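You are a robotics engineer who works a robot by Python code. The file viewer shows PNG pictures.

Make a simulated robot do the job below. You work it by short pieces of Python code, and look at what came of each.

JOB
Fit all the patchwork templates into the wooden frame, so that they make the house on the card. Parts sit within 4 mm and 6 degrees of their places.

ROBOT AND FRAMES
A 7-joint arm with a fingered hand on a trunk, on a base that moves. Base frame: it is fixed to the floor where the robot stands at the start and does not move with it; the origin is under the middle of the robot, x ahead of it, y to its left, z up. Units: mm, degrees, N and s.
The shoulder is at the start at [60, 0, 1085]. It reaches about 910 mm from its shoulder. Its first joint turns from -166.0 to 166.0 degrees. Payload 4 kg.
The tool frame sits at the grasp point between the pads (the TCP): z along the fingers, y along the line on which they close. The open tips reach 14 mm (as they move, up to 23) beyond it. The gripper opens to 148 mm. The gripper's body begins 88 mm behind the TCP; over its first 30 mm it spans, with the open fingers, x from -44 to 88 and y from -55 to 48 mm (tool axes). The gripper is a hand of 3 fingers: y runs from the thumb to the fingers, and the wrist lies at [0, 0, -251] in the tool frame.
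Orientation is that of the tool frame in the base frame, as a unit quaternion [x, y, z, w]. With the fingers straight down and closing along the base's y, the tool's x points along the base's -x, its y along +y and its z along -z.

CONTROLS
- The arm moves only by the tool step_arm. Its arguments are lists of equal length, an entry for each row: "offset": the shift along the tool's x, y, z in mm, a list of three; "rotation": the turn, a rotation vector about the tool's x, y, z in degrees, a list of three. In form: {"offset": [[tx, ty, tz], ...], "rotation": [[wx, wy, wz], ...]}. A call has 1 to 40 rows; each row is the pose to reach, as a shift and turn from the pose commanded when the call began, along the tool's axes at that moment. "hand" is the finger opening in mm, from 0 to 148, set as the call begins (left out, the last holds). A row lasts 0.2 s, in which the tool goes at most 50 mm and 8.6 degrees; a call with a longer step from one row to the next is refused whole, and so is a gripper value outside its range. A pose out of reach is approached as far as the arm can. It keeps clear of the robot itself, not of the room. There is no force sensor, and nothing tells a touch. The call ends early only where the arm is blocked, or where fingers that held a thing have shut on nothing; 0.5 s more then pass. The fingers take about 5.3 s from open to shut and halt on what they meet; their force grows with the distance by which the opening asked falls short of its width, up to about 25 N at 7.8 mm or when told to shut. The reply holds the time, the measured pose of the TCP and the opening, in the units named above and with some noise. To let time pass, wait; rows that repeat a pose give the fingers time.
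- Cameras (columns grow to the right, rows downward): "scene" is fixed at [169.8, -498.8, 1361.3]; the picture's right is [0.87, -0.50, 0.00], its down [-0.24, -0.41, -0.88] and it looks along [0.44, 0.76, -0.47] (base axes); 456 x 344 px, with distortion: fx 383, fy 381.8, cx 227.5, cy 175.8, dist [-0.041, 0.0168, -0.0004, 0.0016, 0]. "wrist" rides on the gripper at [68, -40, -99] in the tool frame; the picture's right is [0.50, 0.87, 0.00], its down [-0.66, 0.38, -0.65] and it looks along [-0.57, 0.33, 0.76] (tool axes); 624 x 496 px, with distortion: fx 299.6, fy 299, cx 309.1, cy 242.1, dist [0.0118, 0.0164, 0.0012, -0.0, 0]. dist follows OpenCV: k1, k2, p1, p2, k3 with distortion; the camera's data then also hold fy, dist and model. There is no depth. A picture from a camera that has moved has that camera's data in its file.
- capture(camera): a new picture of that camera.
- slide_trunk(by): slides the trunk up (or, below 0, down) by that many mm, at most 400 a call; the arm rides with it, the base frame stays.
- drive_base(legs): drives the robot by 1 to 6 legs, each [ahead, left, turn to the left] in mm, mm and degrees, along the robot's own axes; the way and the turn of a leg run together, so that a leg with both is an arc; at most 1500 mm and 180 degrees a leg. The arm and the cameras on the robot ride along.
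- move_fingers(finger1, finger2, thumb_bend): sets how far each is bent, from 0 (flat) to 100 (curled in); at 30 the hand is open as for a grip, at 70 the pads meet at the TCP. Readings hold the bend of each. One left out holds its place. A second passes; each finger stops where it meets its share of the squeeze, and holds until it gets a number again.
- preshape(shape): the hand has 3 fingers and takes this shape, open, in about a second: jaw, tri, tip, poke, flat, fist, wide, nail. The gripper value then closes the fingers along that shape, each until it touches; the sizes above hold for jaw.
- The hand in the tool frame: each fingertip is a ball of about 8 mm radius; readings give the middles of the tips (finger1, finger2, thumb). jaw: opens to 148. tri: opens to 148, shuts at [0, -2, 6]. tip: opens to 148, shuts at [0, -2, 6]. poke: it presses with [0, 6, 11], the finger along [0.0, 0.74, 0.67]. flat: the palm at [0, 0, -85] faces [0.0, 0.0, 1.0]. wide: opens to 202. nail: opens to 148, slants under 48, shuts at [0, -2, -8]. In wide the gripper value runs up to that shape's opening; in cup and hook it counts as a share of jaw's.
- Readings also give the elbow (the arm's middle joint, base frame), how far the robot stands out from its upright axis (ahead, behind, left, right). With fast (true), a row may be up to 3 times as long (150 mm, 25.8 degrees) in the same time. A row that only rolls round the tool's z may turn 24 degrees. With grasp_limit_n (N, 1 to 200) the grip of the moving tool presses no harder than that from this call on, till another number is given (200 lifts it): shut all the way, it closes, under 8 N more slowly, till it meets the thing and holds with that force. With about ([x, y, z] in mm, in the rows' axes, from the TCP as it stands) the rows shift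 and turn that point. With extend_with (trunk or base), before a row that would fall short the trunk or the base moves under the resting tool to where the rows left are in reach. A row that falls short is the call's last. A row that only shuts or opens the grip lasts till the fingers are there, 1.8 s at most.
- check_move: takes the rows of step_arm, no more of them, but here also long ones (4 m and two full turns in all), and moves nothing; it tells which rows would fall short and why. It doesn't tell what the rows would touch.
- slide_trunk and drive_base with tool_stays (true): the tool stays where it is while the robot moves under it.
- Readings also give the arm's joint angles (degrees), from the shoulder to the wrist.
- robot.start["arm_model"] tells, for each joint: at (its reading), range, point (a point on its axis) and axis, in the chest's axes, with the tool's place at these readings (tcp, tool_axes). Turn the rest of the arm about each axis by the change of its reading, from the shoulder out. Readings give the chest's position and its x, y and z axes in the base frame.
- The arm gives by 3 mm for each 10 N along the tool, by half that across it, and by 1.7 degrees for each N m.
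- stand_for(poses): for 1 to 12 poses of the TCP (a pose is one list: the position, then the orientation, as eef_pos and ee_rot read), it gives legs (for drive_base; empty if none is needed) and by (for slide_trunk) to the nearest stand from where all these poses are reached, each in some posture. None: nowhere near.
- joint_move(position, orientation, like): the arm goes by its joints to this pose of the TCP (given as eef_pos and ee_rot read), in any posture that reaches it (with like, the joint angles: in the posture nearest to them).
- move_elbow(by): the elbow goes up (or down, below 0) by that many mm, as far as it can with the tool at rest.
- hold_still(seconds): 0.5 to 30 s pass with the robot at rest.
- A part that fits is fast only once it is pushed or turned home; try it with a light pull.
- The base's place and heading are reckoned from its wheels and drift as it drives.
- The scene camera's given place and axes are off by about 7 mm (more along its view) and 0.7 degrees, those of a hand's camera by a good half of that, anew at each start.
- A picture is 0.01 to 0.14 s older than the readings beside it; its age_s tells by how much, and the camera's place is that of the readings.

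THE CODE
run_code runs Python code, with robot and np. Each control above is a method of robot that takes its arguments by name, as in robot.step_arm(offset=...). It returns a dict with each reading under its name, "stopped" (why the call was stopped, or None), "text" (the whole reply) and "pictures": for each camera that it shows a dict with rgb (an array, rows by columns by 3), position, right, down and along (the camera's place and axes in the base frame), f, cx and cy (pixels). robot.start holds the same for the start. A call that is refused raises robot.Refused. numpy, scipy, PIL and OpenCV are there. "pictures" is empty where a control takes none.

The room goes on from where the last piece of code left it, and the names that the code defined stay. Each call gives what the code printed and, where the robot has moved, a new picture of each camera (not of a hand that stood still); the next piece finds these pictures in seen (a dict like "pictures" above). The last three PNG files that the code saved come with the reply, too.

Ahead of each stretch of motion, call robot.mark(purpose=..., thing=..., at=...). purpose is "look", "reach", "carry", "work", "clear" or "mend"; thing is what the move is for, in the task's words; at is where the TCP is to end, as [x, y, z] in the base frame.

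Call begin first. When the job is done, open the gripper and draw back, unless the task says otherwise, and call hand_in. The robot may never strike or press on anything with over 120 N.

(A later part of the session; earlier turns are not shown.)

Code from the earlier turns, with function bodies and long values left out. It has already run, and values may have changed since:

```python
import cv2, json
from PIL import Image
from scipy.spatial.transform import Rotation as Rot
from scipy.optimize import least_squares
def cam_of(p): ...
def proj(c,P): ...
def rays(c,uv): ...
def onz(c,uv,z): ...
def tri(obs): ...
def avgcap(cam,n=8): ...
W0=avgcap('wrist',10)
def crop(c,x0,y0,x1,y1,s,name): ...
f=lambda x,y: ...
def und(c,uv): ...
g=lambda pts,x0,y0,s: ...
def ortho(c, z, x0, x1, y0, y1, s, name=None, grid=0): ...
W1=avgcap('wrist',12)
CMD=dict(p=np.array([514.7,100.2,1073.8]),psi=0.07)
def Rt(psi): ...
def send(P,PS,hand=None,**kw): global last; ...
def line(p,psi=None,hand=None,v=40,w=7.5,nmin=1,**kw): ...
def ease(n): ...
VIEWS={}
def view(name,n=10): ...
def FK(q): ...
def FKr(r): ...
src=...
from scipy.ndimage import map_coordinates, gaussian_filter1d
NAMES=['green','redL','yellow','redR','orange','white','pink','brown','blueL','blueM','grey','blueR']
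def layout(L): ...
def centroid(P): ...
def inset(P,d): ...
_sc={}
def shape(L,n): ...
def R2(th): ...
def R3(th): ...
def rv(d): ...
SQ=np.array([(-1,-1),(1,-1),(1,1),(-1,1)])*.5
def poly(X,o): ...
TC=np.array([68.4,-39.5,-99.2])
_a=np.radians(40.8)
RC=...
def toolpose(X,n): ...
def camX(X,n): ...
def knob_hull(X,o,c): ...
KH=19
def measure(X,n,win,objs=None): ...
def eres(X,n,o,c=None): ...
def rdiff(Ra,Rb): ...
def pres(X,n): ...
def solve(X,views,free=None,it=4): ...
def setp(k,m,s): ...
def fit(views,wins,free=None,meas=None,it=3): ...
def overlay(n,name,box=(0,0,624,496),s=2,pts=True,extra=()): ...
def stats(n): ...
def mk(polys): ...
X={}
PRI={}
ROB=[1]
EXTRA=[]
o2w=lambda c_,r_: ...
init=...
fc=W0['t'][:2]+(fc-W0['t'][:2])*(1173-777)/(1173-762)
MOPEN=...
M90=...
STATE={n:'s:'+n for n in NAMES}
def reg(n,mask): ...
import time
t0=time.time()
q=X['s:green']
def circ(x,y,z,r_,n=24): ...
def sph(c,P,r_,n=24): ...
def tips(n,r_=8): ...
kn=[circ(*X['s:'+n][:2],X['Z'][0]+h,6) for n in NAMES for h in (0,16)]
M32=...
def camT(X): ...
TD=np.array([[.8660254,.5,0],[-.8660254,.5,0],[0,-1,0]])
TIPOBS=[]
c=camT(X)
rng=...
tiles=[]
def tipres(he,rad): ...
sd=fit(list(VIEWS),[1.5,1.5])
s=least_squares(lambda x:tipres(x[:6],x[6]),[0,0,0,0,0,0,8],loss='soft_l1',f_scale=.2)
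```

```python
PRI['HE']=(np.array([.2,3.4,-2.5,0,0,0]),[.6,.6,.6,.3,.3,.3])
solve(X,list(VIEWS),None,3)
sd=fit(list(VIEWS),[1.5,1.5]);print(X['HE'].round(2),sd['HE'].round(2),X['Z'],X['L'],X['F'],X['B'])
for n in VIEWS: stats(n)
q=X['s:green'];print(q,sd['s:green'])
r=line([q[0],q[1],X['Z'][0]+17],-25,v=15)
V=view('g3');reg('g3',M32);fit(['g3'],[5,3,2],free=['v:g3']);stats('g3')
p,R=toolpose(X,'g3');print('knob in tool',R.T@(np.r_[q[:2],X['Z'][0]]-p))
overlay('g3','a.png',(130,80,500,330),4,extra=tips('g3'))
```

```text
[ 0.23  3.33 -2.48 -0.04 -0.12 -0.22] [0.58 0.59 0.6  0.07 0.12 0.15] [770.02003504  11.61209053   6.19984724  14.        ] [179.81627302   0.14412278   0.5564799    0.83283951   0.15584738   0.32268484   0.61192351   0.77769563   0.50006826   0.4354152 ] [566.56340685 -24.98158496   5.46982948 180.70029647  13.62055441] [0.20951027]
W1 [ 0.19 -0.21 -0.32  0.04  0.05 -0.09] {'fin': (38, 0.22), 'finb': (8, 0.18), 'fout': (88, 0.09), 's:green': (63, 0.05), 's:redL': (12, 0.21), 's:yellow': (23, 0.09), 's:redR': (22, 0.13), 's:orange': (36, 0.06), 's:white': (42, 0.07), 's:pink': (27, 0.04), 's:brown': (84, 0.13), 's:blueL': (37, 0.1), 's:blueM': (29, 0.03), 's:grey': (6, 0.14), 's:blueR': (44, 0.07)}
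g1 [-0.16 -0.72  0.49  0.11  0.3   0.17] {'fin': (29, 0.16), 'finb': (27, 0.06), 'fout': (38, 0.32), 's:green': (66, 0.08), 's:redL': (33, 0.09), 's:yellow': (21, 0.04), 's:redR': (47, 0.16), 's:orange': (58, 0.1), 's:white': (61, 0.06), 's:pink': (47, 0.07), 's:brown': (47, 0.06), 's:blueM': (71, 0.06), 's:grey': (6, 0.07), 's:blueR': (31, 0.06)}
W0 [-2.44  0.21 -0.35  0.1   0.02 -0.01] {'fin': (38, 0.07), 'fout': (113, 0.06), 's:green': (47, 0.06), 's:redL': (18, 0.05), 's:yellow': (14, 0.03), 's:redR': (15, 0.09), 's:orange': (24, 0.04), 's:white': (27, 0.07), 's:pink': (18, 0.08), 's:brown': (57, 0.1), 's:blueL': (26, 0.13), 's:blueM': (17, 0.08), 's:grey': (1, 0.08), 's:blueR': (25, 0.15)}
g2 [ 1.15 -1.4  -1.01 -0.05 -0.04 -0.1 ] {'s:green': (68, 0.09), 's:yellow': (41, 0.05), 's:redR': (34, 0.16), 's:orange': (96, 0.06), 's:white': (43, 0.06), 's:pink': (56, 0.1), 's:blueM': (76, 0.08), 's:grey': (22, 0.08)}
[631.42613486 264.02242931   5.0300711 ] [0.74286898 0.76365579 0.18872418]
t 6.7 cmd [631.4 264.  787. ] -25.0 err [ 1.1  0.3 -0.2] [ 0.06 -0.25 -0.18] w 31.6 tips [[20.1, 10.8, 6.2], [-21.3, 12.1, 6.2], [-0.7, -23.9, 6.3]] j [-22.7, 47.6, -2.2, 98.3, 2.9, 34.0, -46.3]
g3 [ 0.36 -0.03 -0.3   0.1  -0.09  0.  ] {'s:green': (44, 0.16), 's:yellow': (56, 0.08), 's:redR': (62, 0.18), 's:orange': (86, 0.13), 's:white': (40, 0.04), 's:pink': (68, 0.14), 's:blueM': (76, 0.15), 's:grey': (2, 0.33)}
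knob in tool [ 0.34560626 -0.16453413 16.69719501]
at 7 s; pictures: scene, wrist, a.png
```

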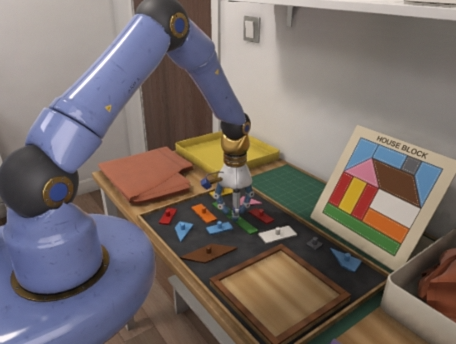

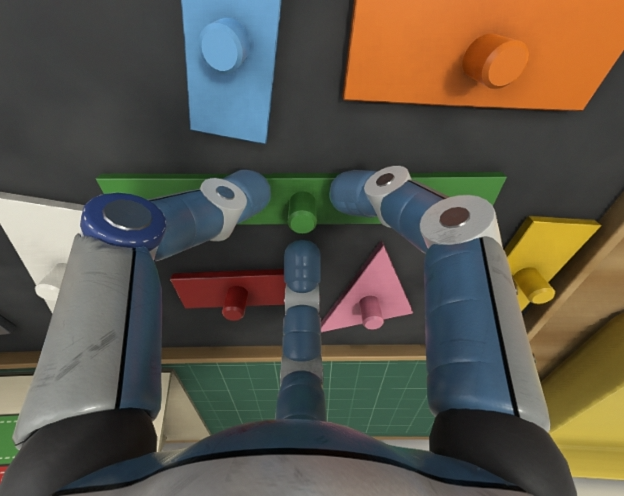

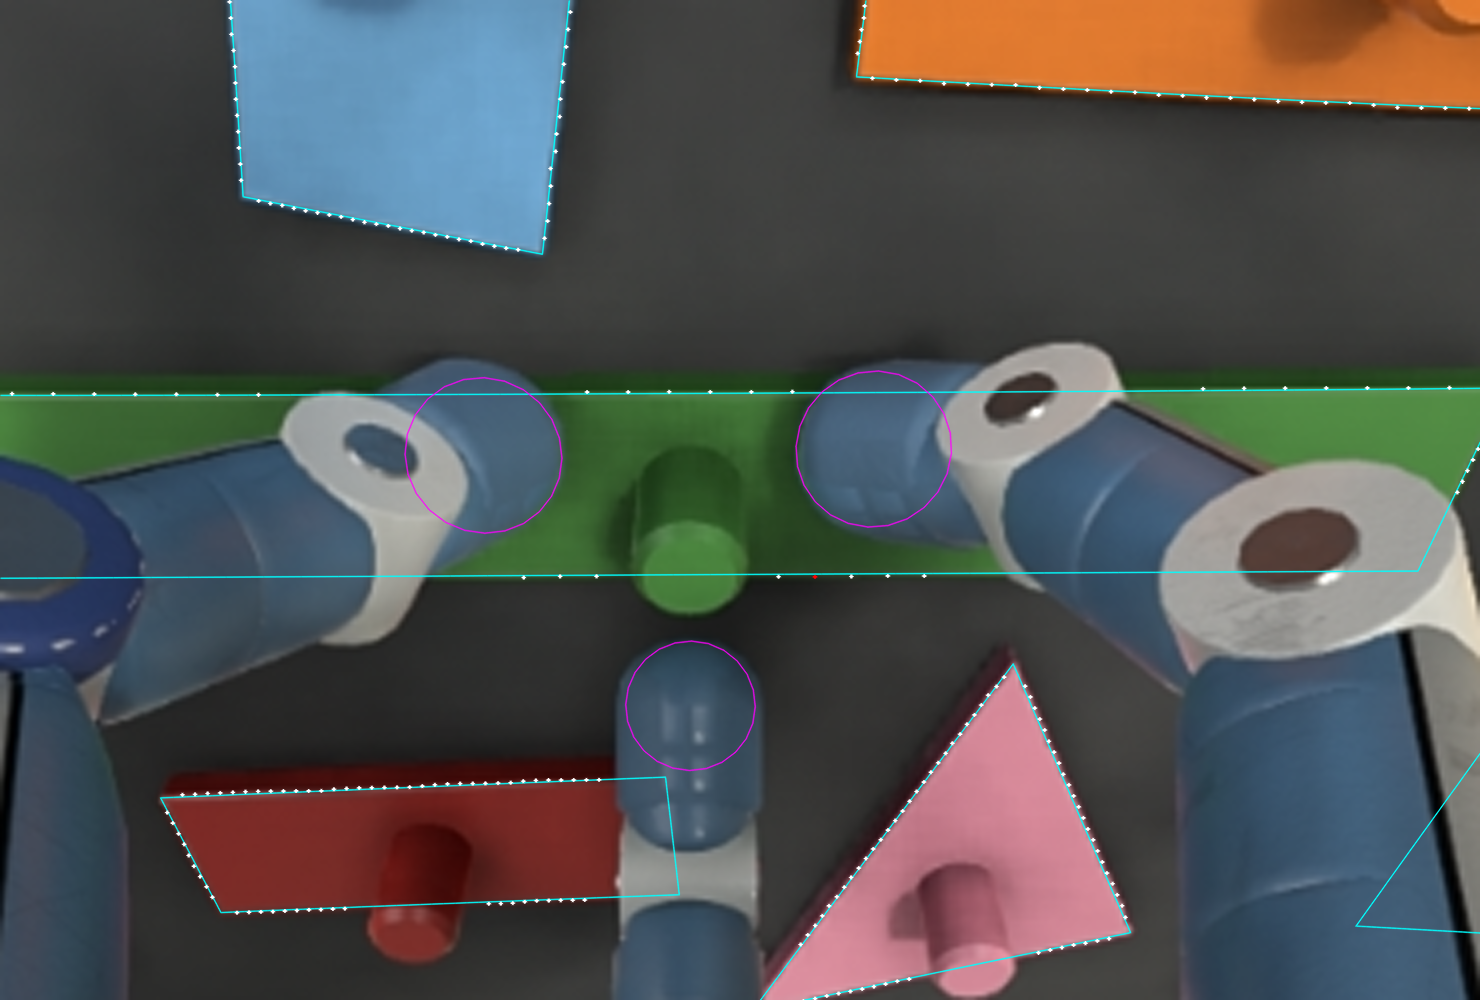

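```python
r=send([CMD['p']],[CMD['psi']],hand=0,grasp_limit_n=10)
print(r['text'])
V=view('g4');reg('g4',M32)
sd=fit([n for n in VIEWS if n!='g4'],[1.5]);print(X['HE'].round(2),X['Z'],X['L'],X['F'],X['B'])
fit(['g4'],[5,3,2],free=['v:g4']);stats('g4')
overlay('g4','a.png',(0,0,624,496),3,pts=False)
overlay('g3','b.png',(160,160,430,340),6,pts=False,extra=[poly(X,'s:'+n)-[0,0,5] for n in ('green','redR','pink')])
```

```text
t 8.2 cmd [631.4 264.  787. ] -25.0 err [ 1.  -0.2 -0.3] [ 0.06 -0.25 -0.18] w 7.7 tips [[11.0, 6.9, 5.5], [-8.6, 4.8, 6.0], [0.6, -11.8, 6.2]] j [-22.7, 47.6, -2.2, 98.3, 2.9, 34.0, -46.2]
time_s: 8.2
eef_pos: [632.4, 263.8, 786.7]
ee_rot: [0.218, 0.976, 0.001, 0.002]
width: 7.7
shape: jaw
bend: [67.0, 69.0, 68.0]
fingertips: [[11.0, 6.9, 5.5], [-8.6, 4.8, 6.0], [0.6, -11.8, 6.2]]
joint angles: [-22.7, 47.6, -2.2, 98.3, 2.9, 34.0, -46.2]
elbow: [430.2, 195.1, 1285.9]
joints allow a turn about the tool's z of: [260.0, -170.0]
trunk travel left (down, up): [-520.0, 70.0]
robot x, y, heading: [117.7, 93.0, 0.1]
stands out: [568.0, 344.0, 341.0, 327.0]
chest position: [118.2, 91.1, 1084.0]
chest axes: [[1.0, -0.0013, 0.0001], [0.0013, 1.0, 0.0], [-0.0001, 0.0, 1.0]]
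[ 0.05  3.27 -2.48 -0.05 -0.12 -0.26] [770.39139861  11.57310535   6.1815195   14.        ] [179.64667075   0.14414305   0.55646751   0.83315837   0.15587662   0.32271824   0.61181543   0.77765818   0.50015808   0.35745027] [566.62175289 -24.76363645   5.41975428 180.64126042  13.60846443] [0.15280177]
g4 [ 0.46 -0.51 -0.08  0.02 -0.1  -0.06] {'s:green': (40, 0.2), 's:yellow': (56, 0.07), 's:redR': (48, 0.16), 's:orange': (86, 0.1), 's:white': (41, 0.07), 's:pink': (65, 0.1), 's:blueM': (76, 0.11), 's:grey': (3, 0.18)}
at 8 s; pictures: scene, wrist, a.png, b.png
```

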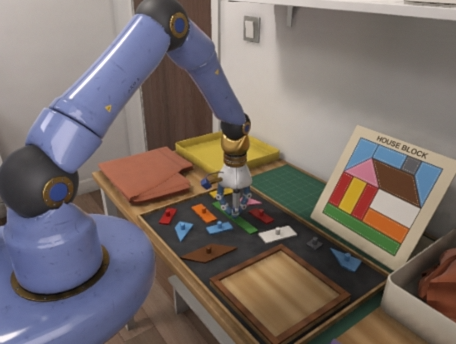

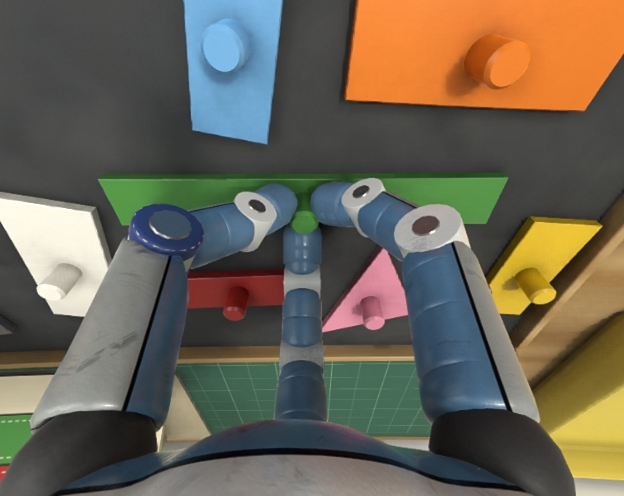

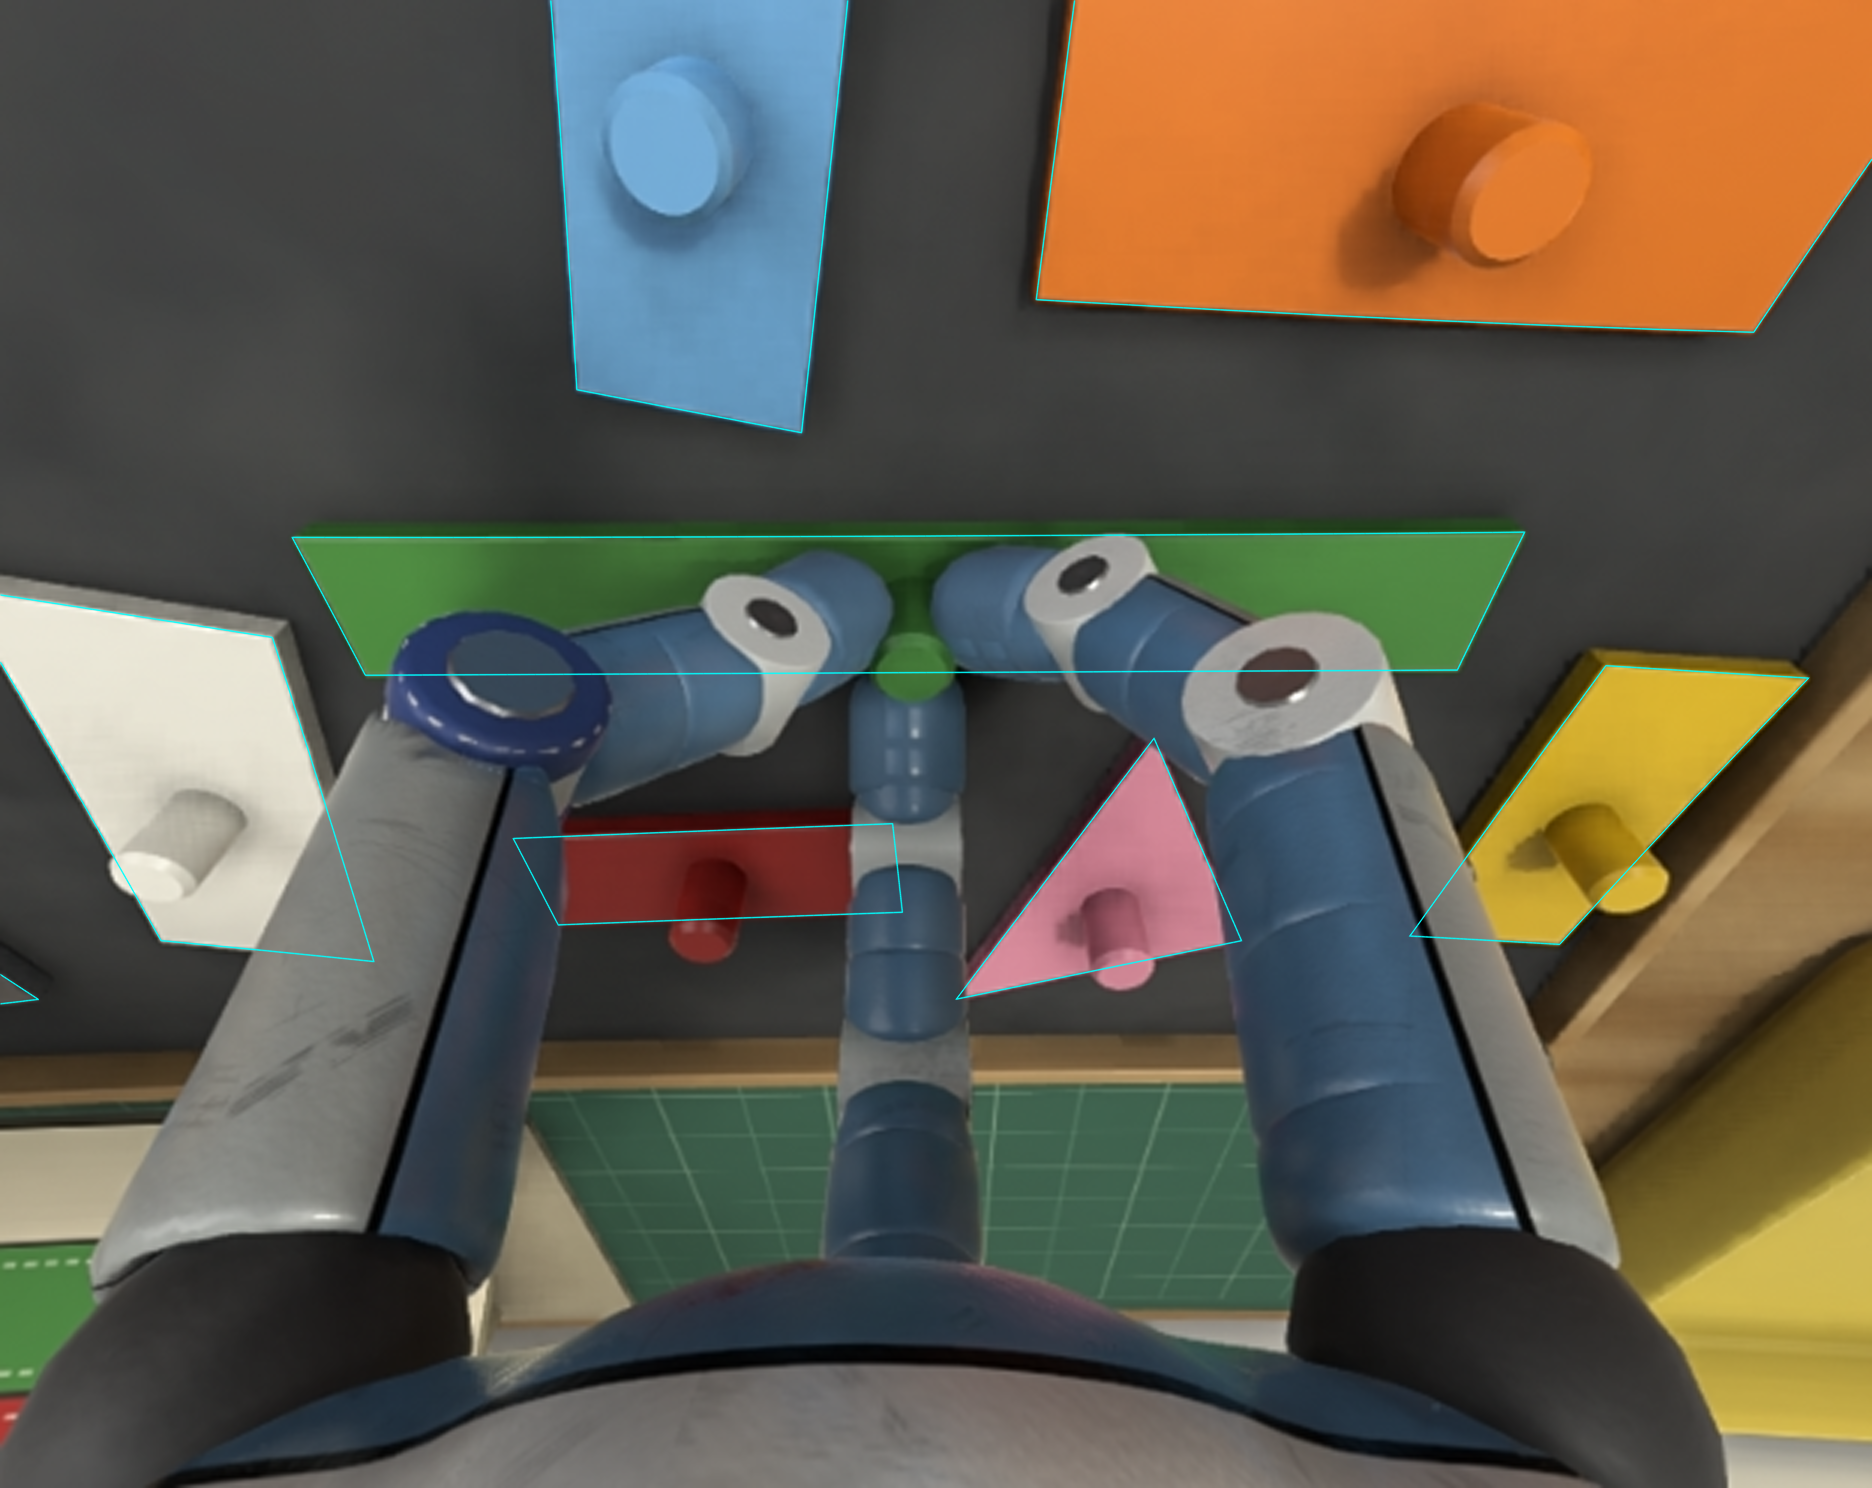

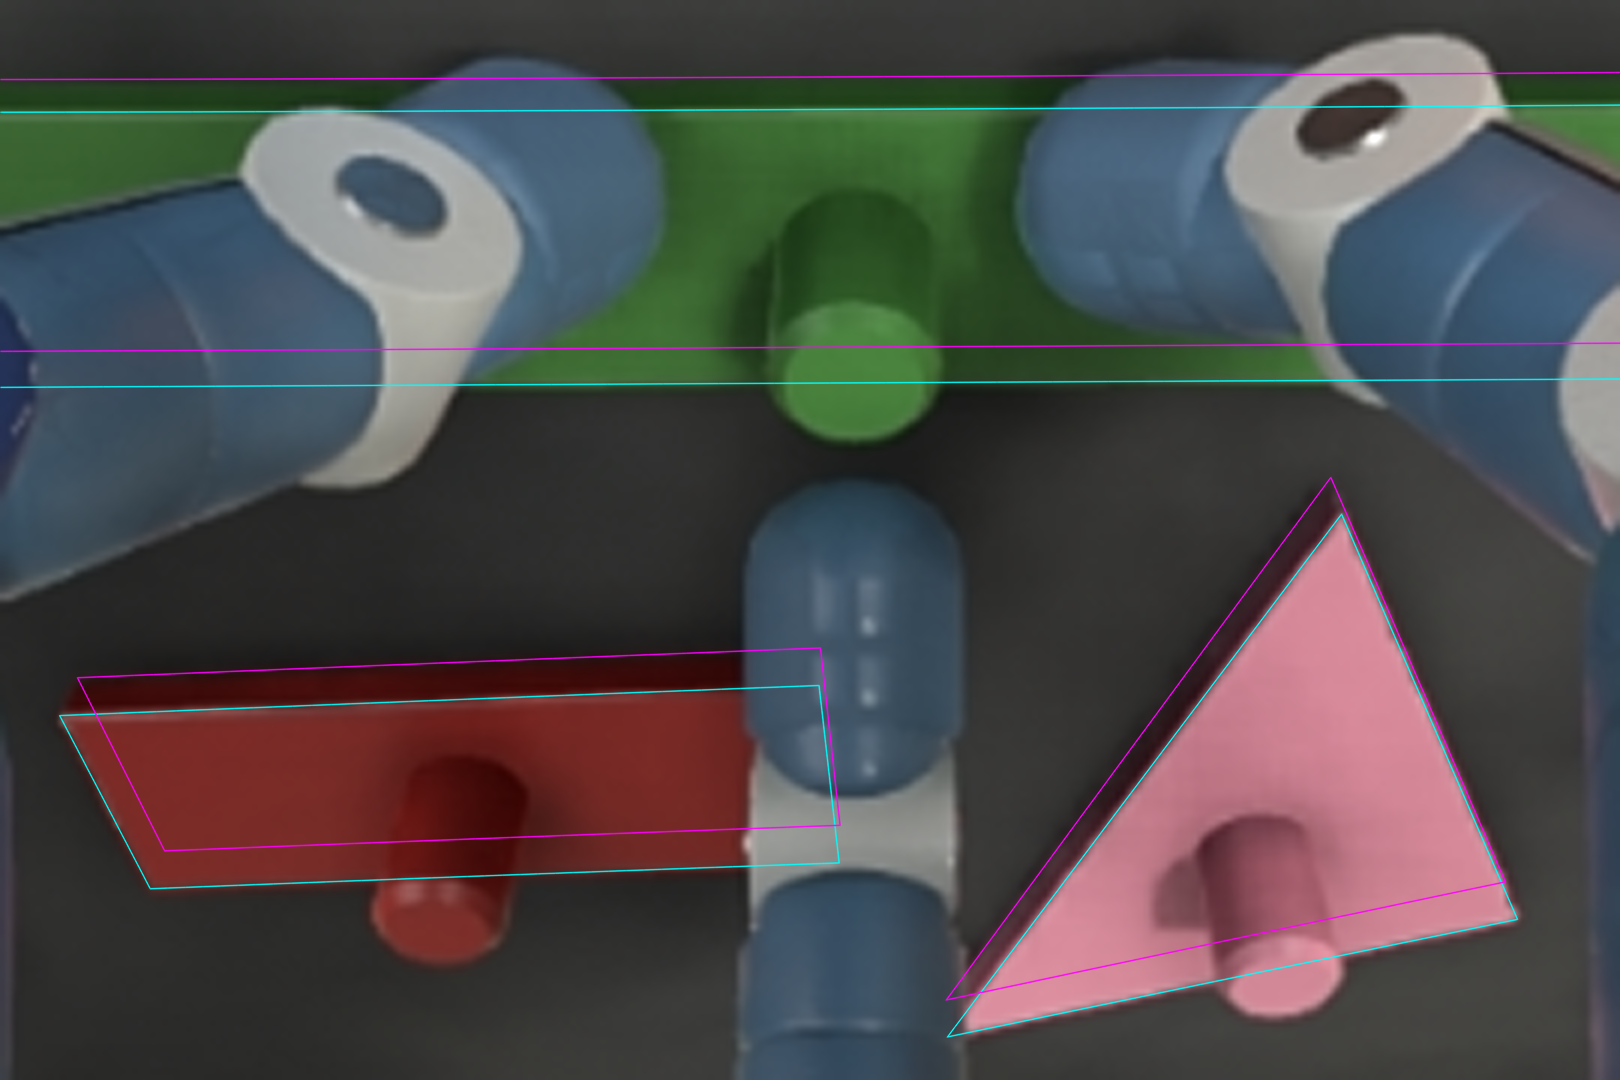

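```python
MC=mk([[(0,470),(26,420),(124,236),(126,212),(145,200),(175,200),(192,206),(230,196),(236,188),(254,186),(270,179),(290,184),(304,192),(318,180),(350,177),(372,174),(385,180),(388,188),(422,201),(452,201),(468,222),(545,420),(570,496),(0,496)]])
MC[(mk([[(196,274),(256,257),(272,236),(278,236),(274,415),(182,436),(184,380)]])+mk([[(327,236),(352,233),(398,266),(414,400),(422,434),(330,415)]]))>0]=0
def sm(t): t=np.clip(t,0,1); return t*t*(3-2*t)
def arc(p,psi,zc,hand=None,nup=3,ndn=4,v=45,w=8.3,**kw):
    p=np.array(p,float);p0=CMD['p'].copy();s0=CMD['psi']
    d=np.linalg.norm((p-p0)[:2]);a=abs(psi-s0);n=3
    while True:
        s=ease(n);m=np.diff(np.r_[0,s]).max()
        if m*d<=v and m*a<=w: break
        n+=1
    s=np.r_[np.zeros(nup-1),s,np.ones(max(ndn-1,0))];Nn=len(s);i=np.arange(1,Nn+1)
    z=p0[2]+(zc-p0[2])*sm(i/nup)+(p[2]-zc)*sm((i-(Nn-max(ndn,3)))/max(ndn,3))
    P=np.c_[p0[:2]+s[:,None]*(p-p0)[:2],z]
    return send(P,s0+s*(psi-s0),hand,**kw)
def target(n,du=0,dv=0):
    c_=shape(X['L'],n)[1]+[du,dv];F=X['F'];return np.r_[F[:2]+R2(F[2])@c_,F[2]]
def inframe(n,q):
    F=X['F'];return np.r_[R2(F[2]).T@(q[:2]-F[:2])-shape(X['L'],n)[1],q[2]-F[2]]
HELD={}
def addheld(vn,n):
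    # pose of the held piece in this view, from its last known pose in the hand
    o='h:%s:%s'%(n,vn);v=VIEWS[vn];p,R=toolpose(X,vn);t=p+R@HELD['t'];Rp=R@HELD['R']
    th=np.degrees(np.arctan2(Rp[1,0],Rp[0,0]))+90;tl=rdiff(Rp,R3(th));th=(th+180)%360-180
    setp(o,[t[0],t[1],th,t[2],tl[0],tl[1]],[2,2,3,.4,.7,.7])
    if o not in v['objs']: v['objs'].append(o)
    return o
def updheld(vn,o):
    p,R=toolpose(X,vn);q=X[o];t=R.T@(np.array([q[0],q[1],q[3]])-p);Rn=R.T@rv([q[4],q[5],0])@R3(q[2])
    print('in hand',t.round(2),'change',(t-HELD['t']).round(2),rdiff(Rn,HELD['R']).round(2));HELD.update(t=t,R=Rn)
def startheld(vn,n):
    p,R=toolpose(X,vn);q=X['s:'+n];HELD.update(t=R.T@(np.r_[q[:2],X['Z'][0]]-p),R=R.T@R3(q[2]))
PRI['Z']=(np.array([770,11.5,5.5,10]),[10,5,2,1]);X['Z'][3]=10
STATE.pop('green');reg('g4',MC);fit(['g4'],[4,2],free=['v:g4']);startheld('g4','green');o=addheld('g4','green')
sd=fit(['g4'],[3,2,1.5],free=['v:g4',o]);print(X[o].round(2),sd[o].round(2),X['s:green']);updheld('g4',o)
T=target('green',0,2.5);psi=CMD['psi']+T[2]-X[o][2]
p=np.r_[T[:2],X['Z'][0]+21]-Rt(psi).apply(HELD['t'])
robot.mark(purpose="carry",thing="green template",at=(p-[0,0,11]).round(0).tolist())
arc(p,psi,828)
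V=view('g5');reg('g5',MC);o=addheld('g5','green')
for w_ in (6,4,2): ROB[0]=w_/4;measure(X,'g5',w_);VIEWS['g5']['obs'].pop(o,None);solve(X,['g5'],['v:g5']);addheld('g5','green')
sd=fit(['g5'],[4,2,1.5],free=['v:g5',o]);stats('g5')
overlay('g5','a.png',(0,0,624,400),3)
```

```text
[631.76 263.9    5.03 770.44   0.22   0.04] [0.08 0.51 0.24 0.07 0.42 0.42] [631.7434885  263.98336525   4.95746806]
in hand [ 0.3   0.28 16.52] change [-0.05 -0.07 -0.05] [-0.18  0.13 -0.07]
STOPPED time_s: 11.2
eef_pos: [492.8, -33.4, 817.6]
ee_rot: [0.216, 0.976, 0.001, 0.0]
width: 0.2
shape: jaw
bend: [69.0, 70.0, 70.0]
fingertips: [[7.3, 3.8, 7.1], [-6.2, 4.5, 6.4], [-0.1, -7.2, 7.4]]
joint angles: [21.7, 29.4, 0.1, 131.7, 0.2, 18.9, -86.9]
elbow: [363.3, 17.6, 1359.6]
joints allow a turn about the tool's z of: [320.0, -150.0]
trunk travel left (down, up): [-521.0, 69.0]
robot x, y, heading: [117.7, 93.0, 0.1]
stands out: [426.0, 344.0, 341.0, 327.0]
chest position: [119.4, 90.1, 1086.1]
chest axes: [[1.0, -0.0012, -0.0001], [0.0012, 1.0, 0.0], [0.0001, 0.0, 1.0]]
stopped in row 14: the held thing left the tool; the commanded pose is now the measured one
t 11.2 cmd [492.7 -32.2 807.9] -24.6 err [ 0.1 -1.2  9.7] [ 0.11 -0.02 -0.35] w 0.2 tips [[7.3, 3.8, 7.1], [-6.2, 4.5, 6.4], [-0.1, -7.2, 7.4]] j [21.7, 29.4, 0.1, 131.7, 0.2, 18.9, -86.9]
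Traceback (most recent call last):
  File "code14", line 39, in <module>
    arc(p,psi,828)
    ~~~^^^^^^^^^^^
  File "code14", line 15, in arc
    return send(P,s0+s*(psi-s0),hand,**kw)
  File "code7", line 20, in send
    if r['stopped']: raise RuntimeError('stopped')
                     ^^^^^^^^^^^^^^^^^^^^^^^^^^^^^
RuntimeError: stopped
at 11 s; pictures: scene, wrist
```

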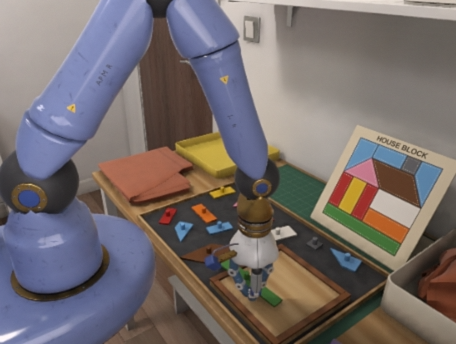

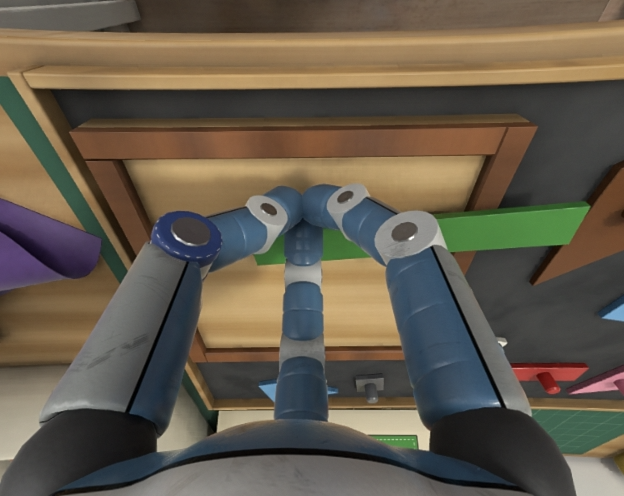

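```python
CMD['p']=np.array([492.8,-33.0,817.6]);CMD['psi']=-24.8
V=view('g5');reg('g5',MC);S2=avgcap('scene',4)
print([ (n,VIEWS[n]['ps'][0]['age_s']) for n in ('g2','g3','g4','g5')])
fit(['g5'],[8,5,3,2],free=['v:g5']);stats('g5')
overlay('g5','a.png',(0,0,624,496),3)
t_=[cv2.resize(VIEWS[n]['im'][160:320,225:395].astype(np.uint8),None,fx=4,fy=4,interpolation=cv2.INTER_CUBIC) for n in ('g3','g4','g5')]
c=camT(X)
for im,n in zip(t_,('g3','g4','g5')):
    for t in VIEWS[n]['r']['fingertips']:
        cv2.polylines(im,[((proj(c,sph(c,np.array(t),8.5))-[225,160]+.5)*4).astype(np.int32)],True,(255,0,255),1)
Image.fromarray(np.hstack(t_)).save('b.png')
crop(S2,130,170,400,344,6,'c.png')
```

```text
[('g2', 0.027), ('g3', 0.029), ('g4', 0.047), ('g5', 0.027)]
g5 [-2.02 -0.05 -2.08  0.24 -0.12 -0.13] {'fin': (84, 1.19), 'finb': (54, 0.27), 'fout': (98, 0.18), 's:redR': (22, 0.12), 's:pink': (28, 0.19), 's:brown': (54, 0.13), 's:blueL': (12, 0.29), 's:blueM': (10, 0.07), 's:grey': (8, 0.27)}
at 11 s; pictures: a.png, c.png
```

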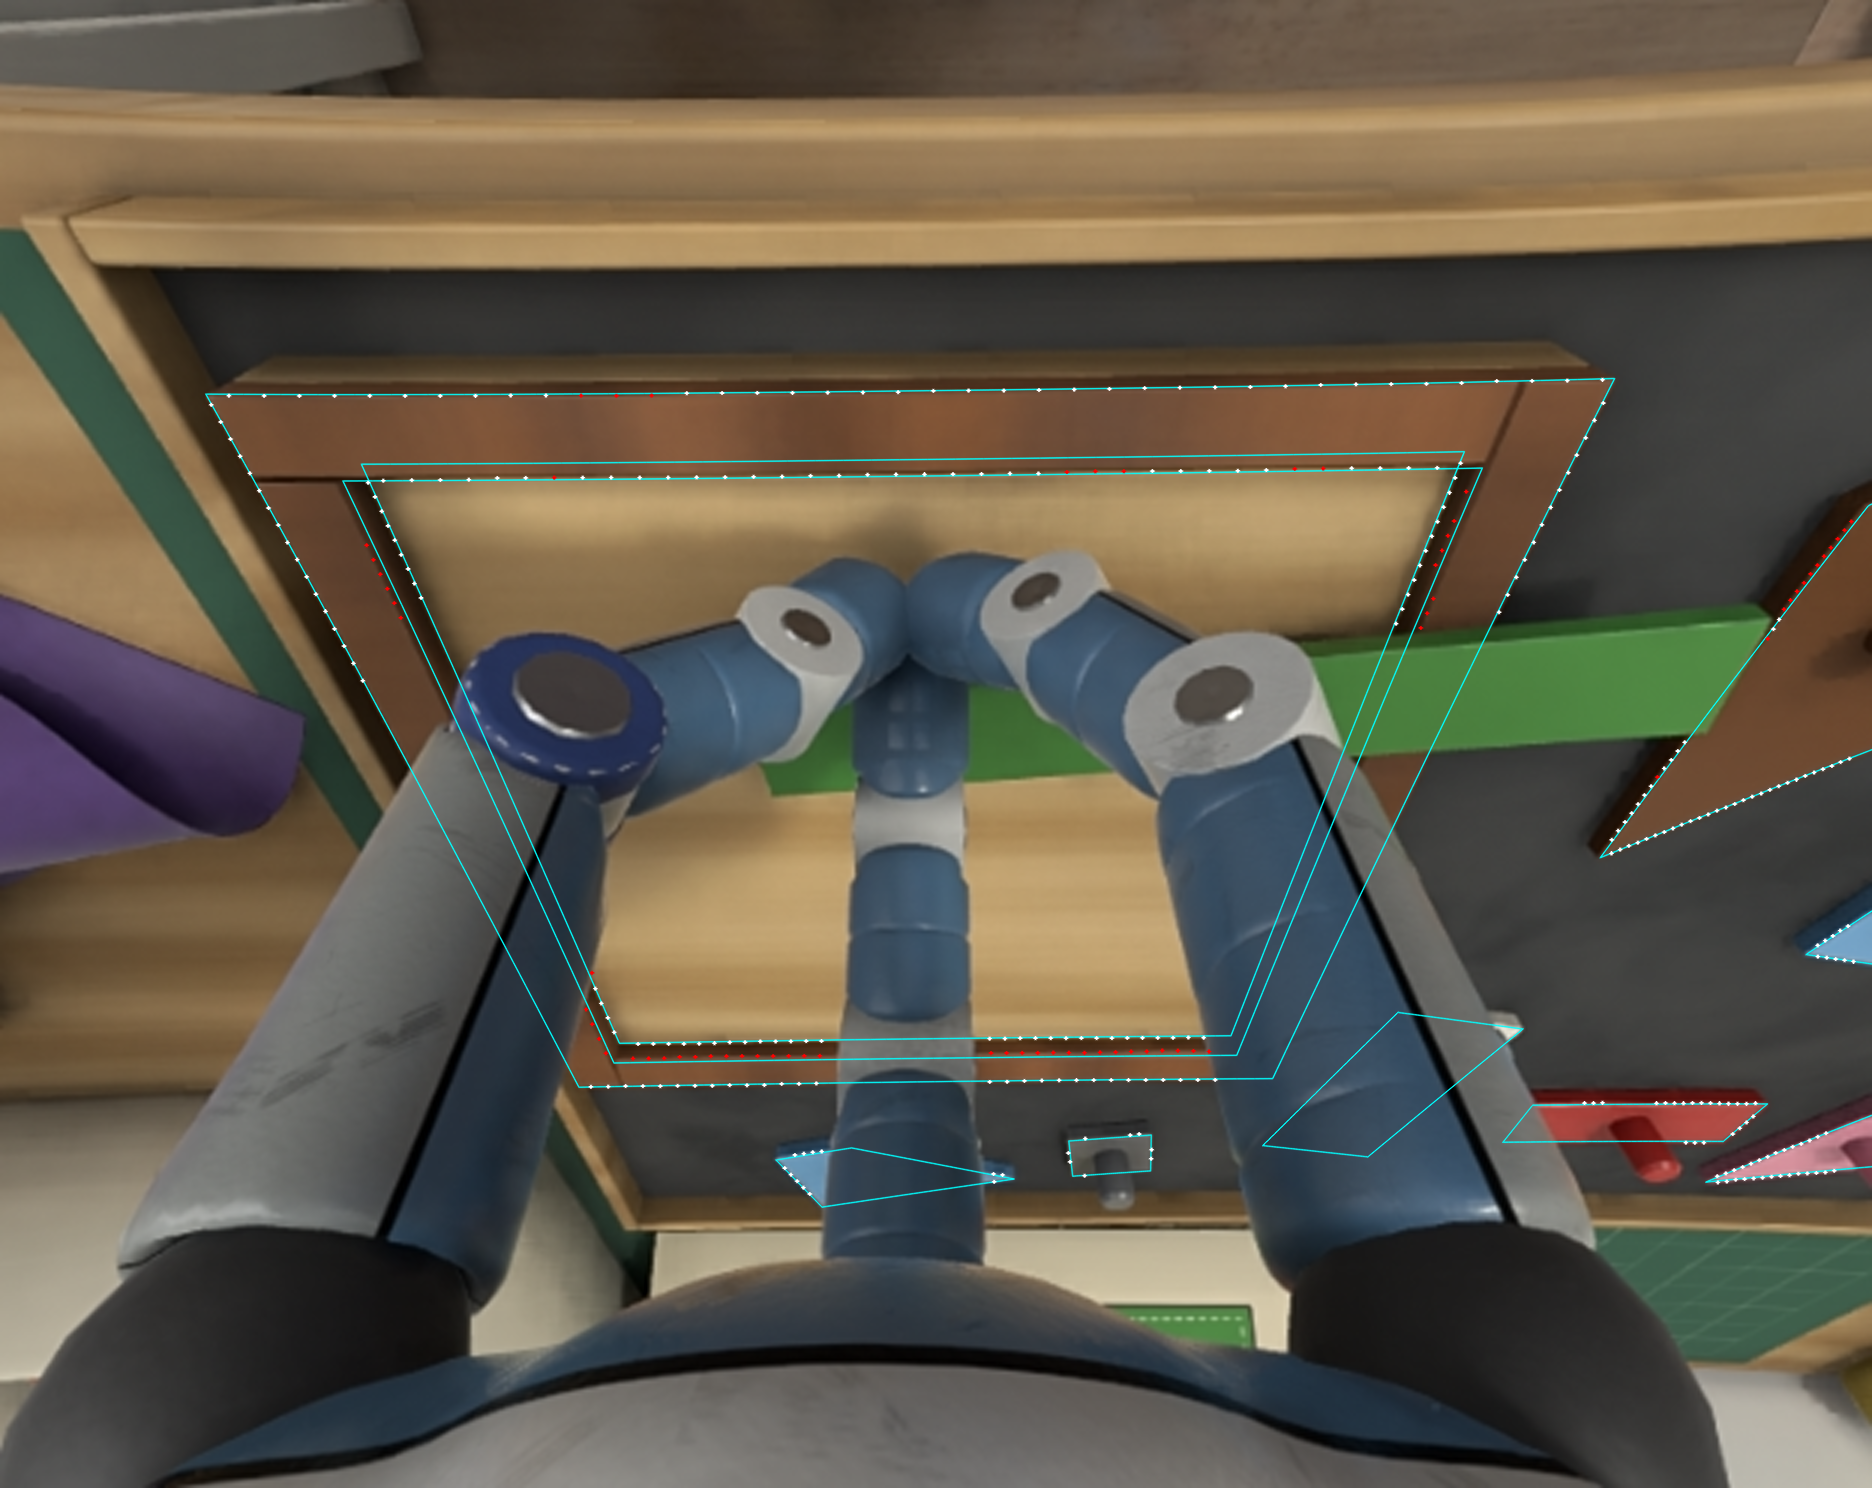

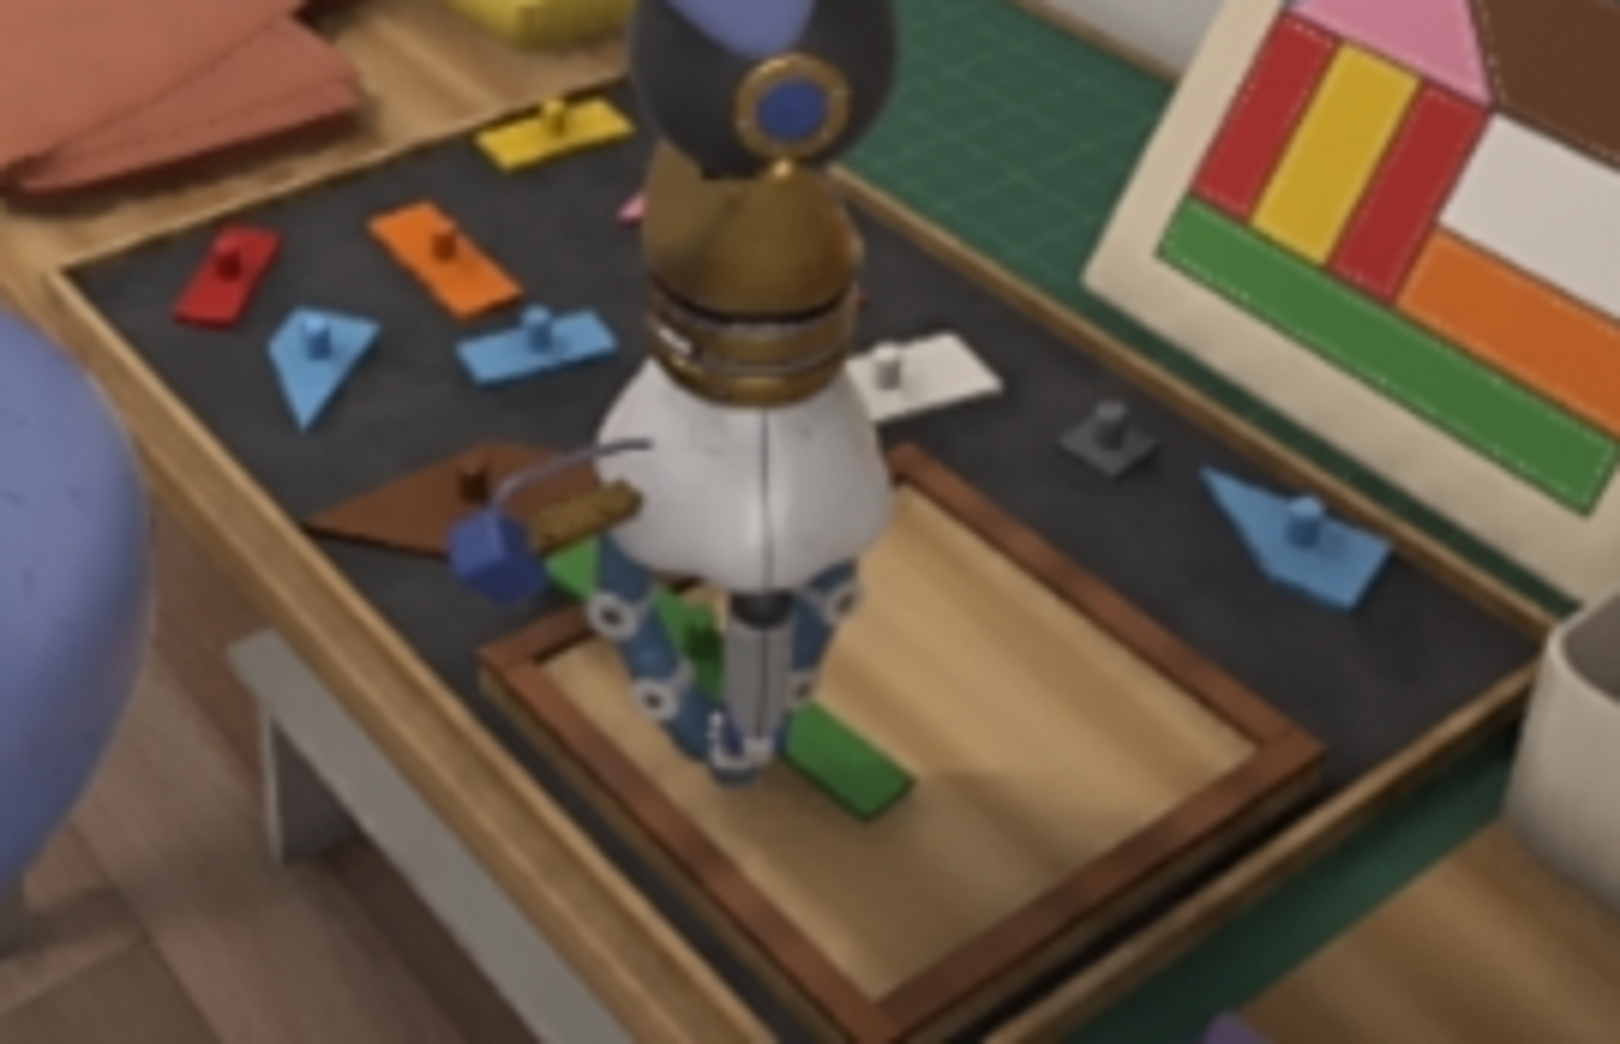

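View /workdir/runs/start0/b.png

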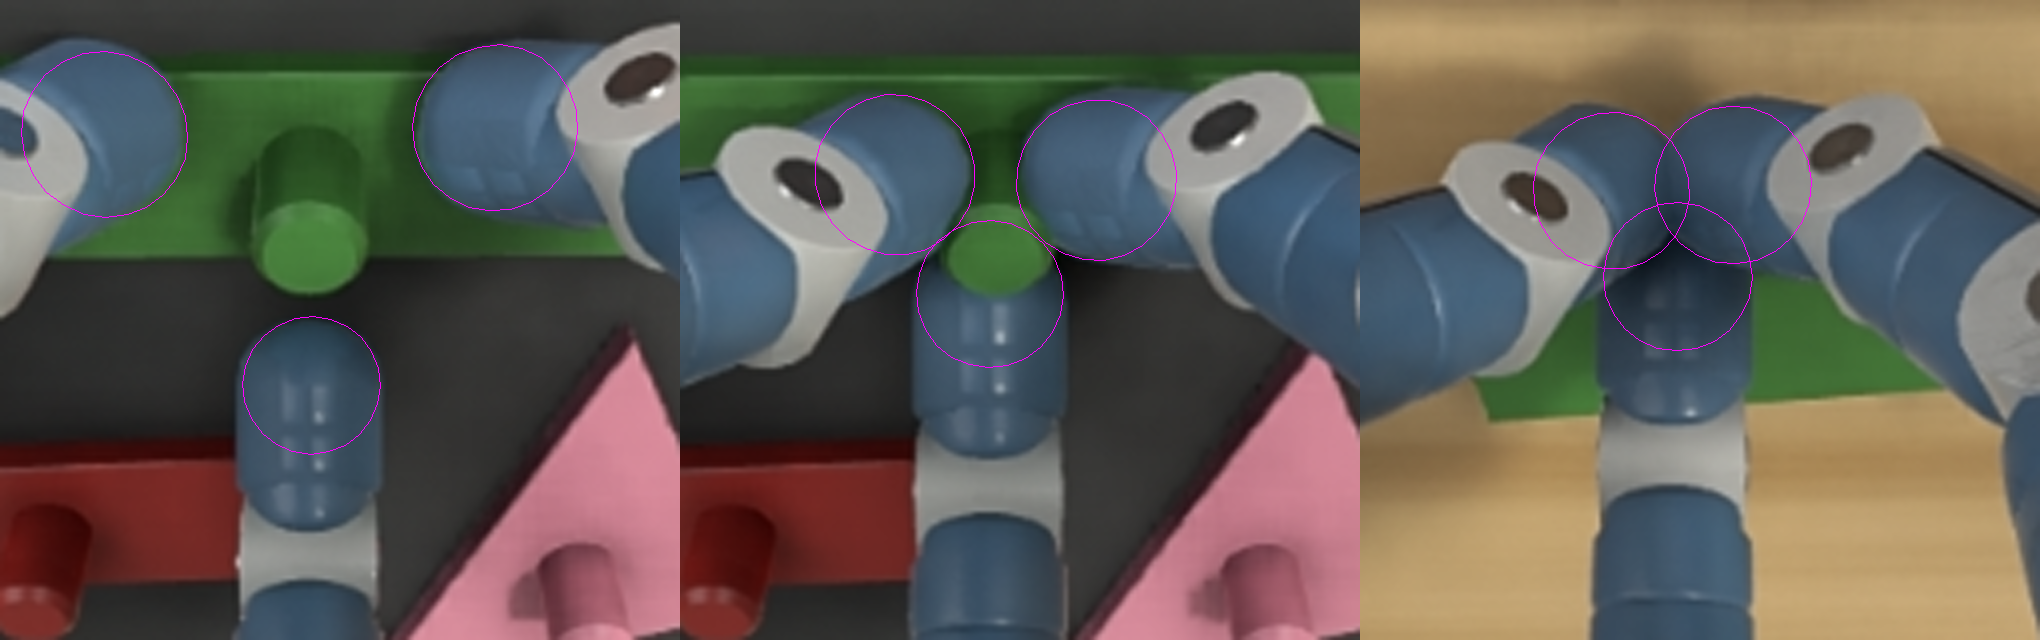

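```python
crop(V,60,105,180,215,11,'d.png');crop(V,430,105,560,260,9,'e.png')
im=VIEWS['g4']['im'][165:285,245:365];Image.fromarray(cv2.resize(np.clip(im*1.7,0,255).astype(np.uint8),None,fx=10,fy=10,interpolation=cv2.INTER_CUBIC)).save('f.png')
```

```text
at 11 s; pictures: d.png, e.png, f.png
```

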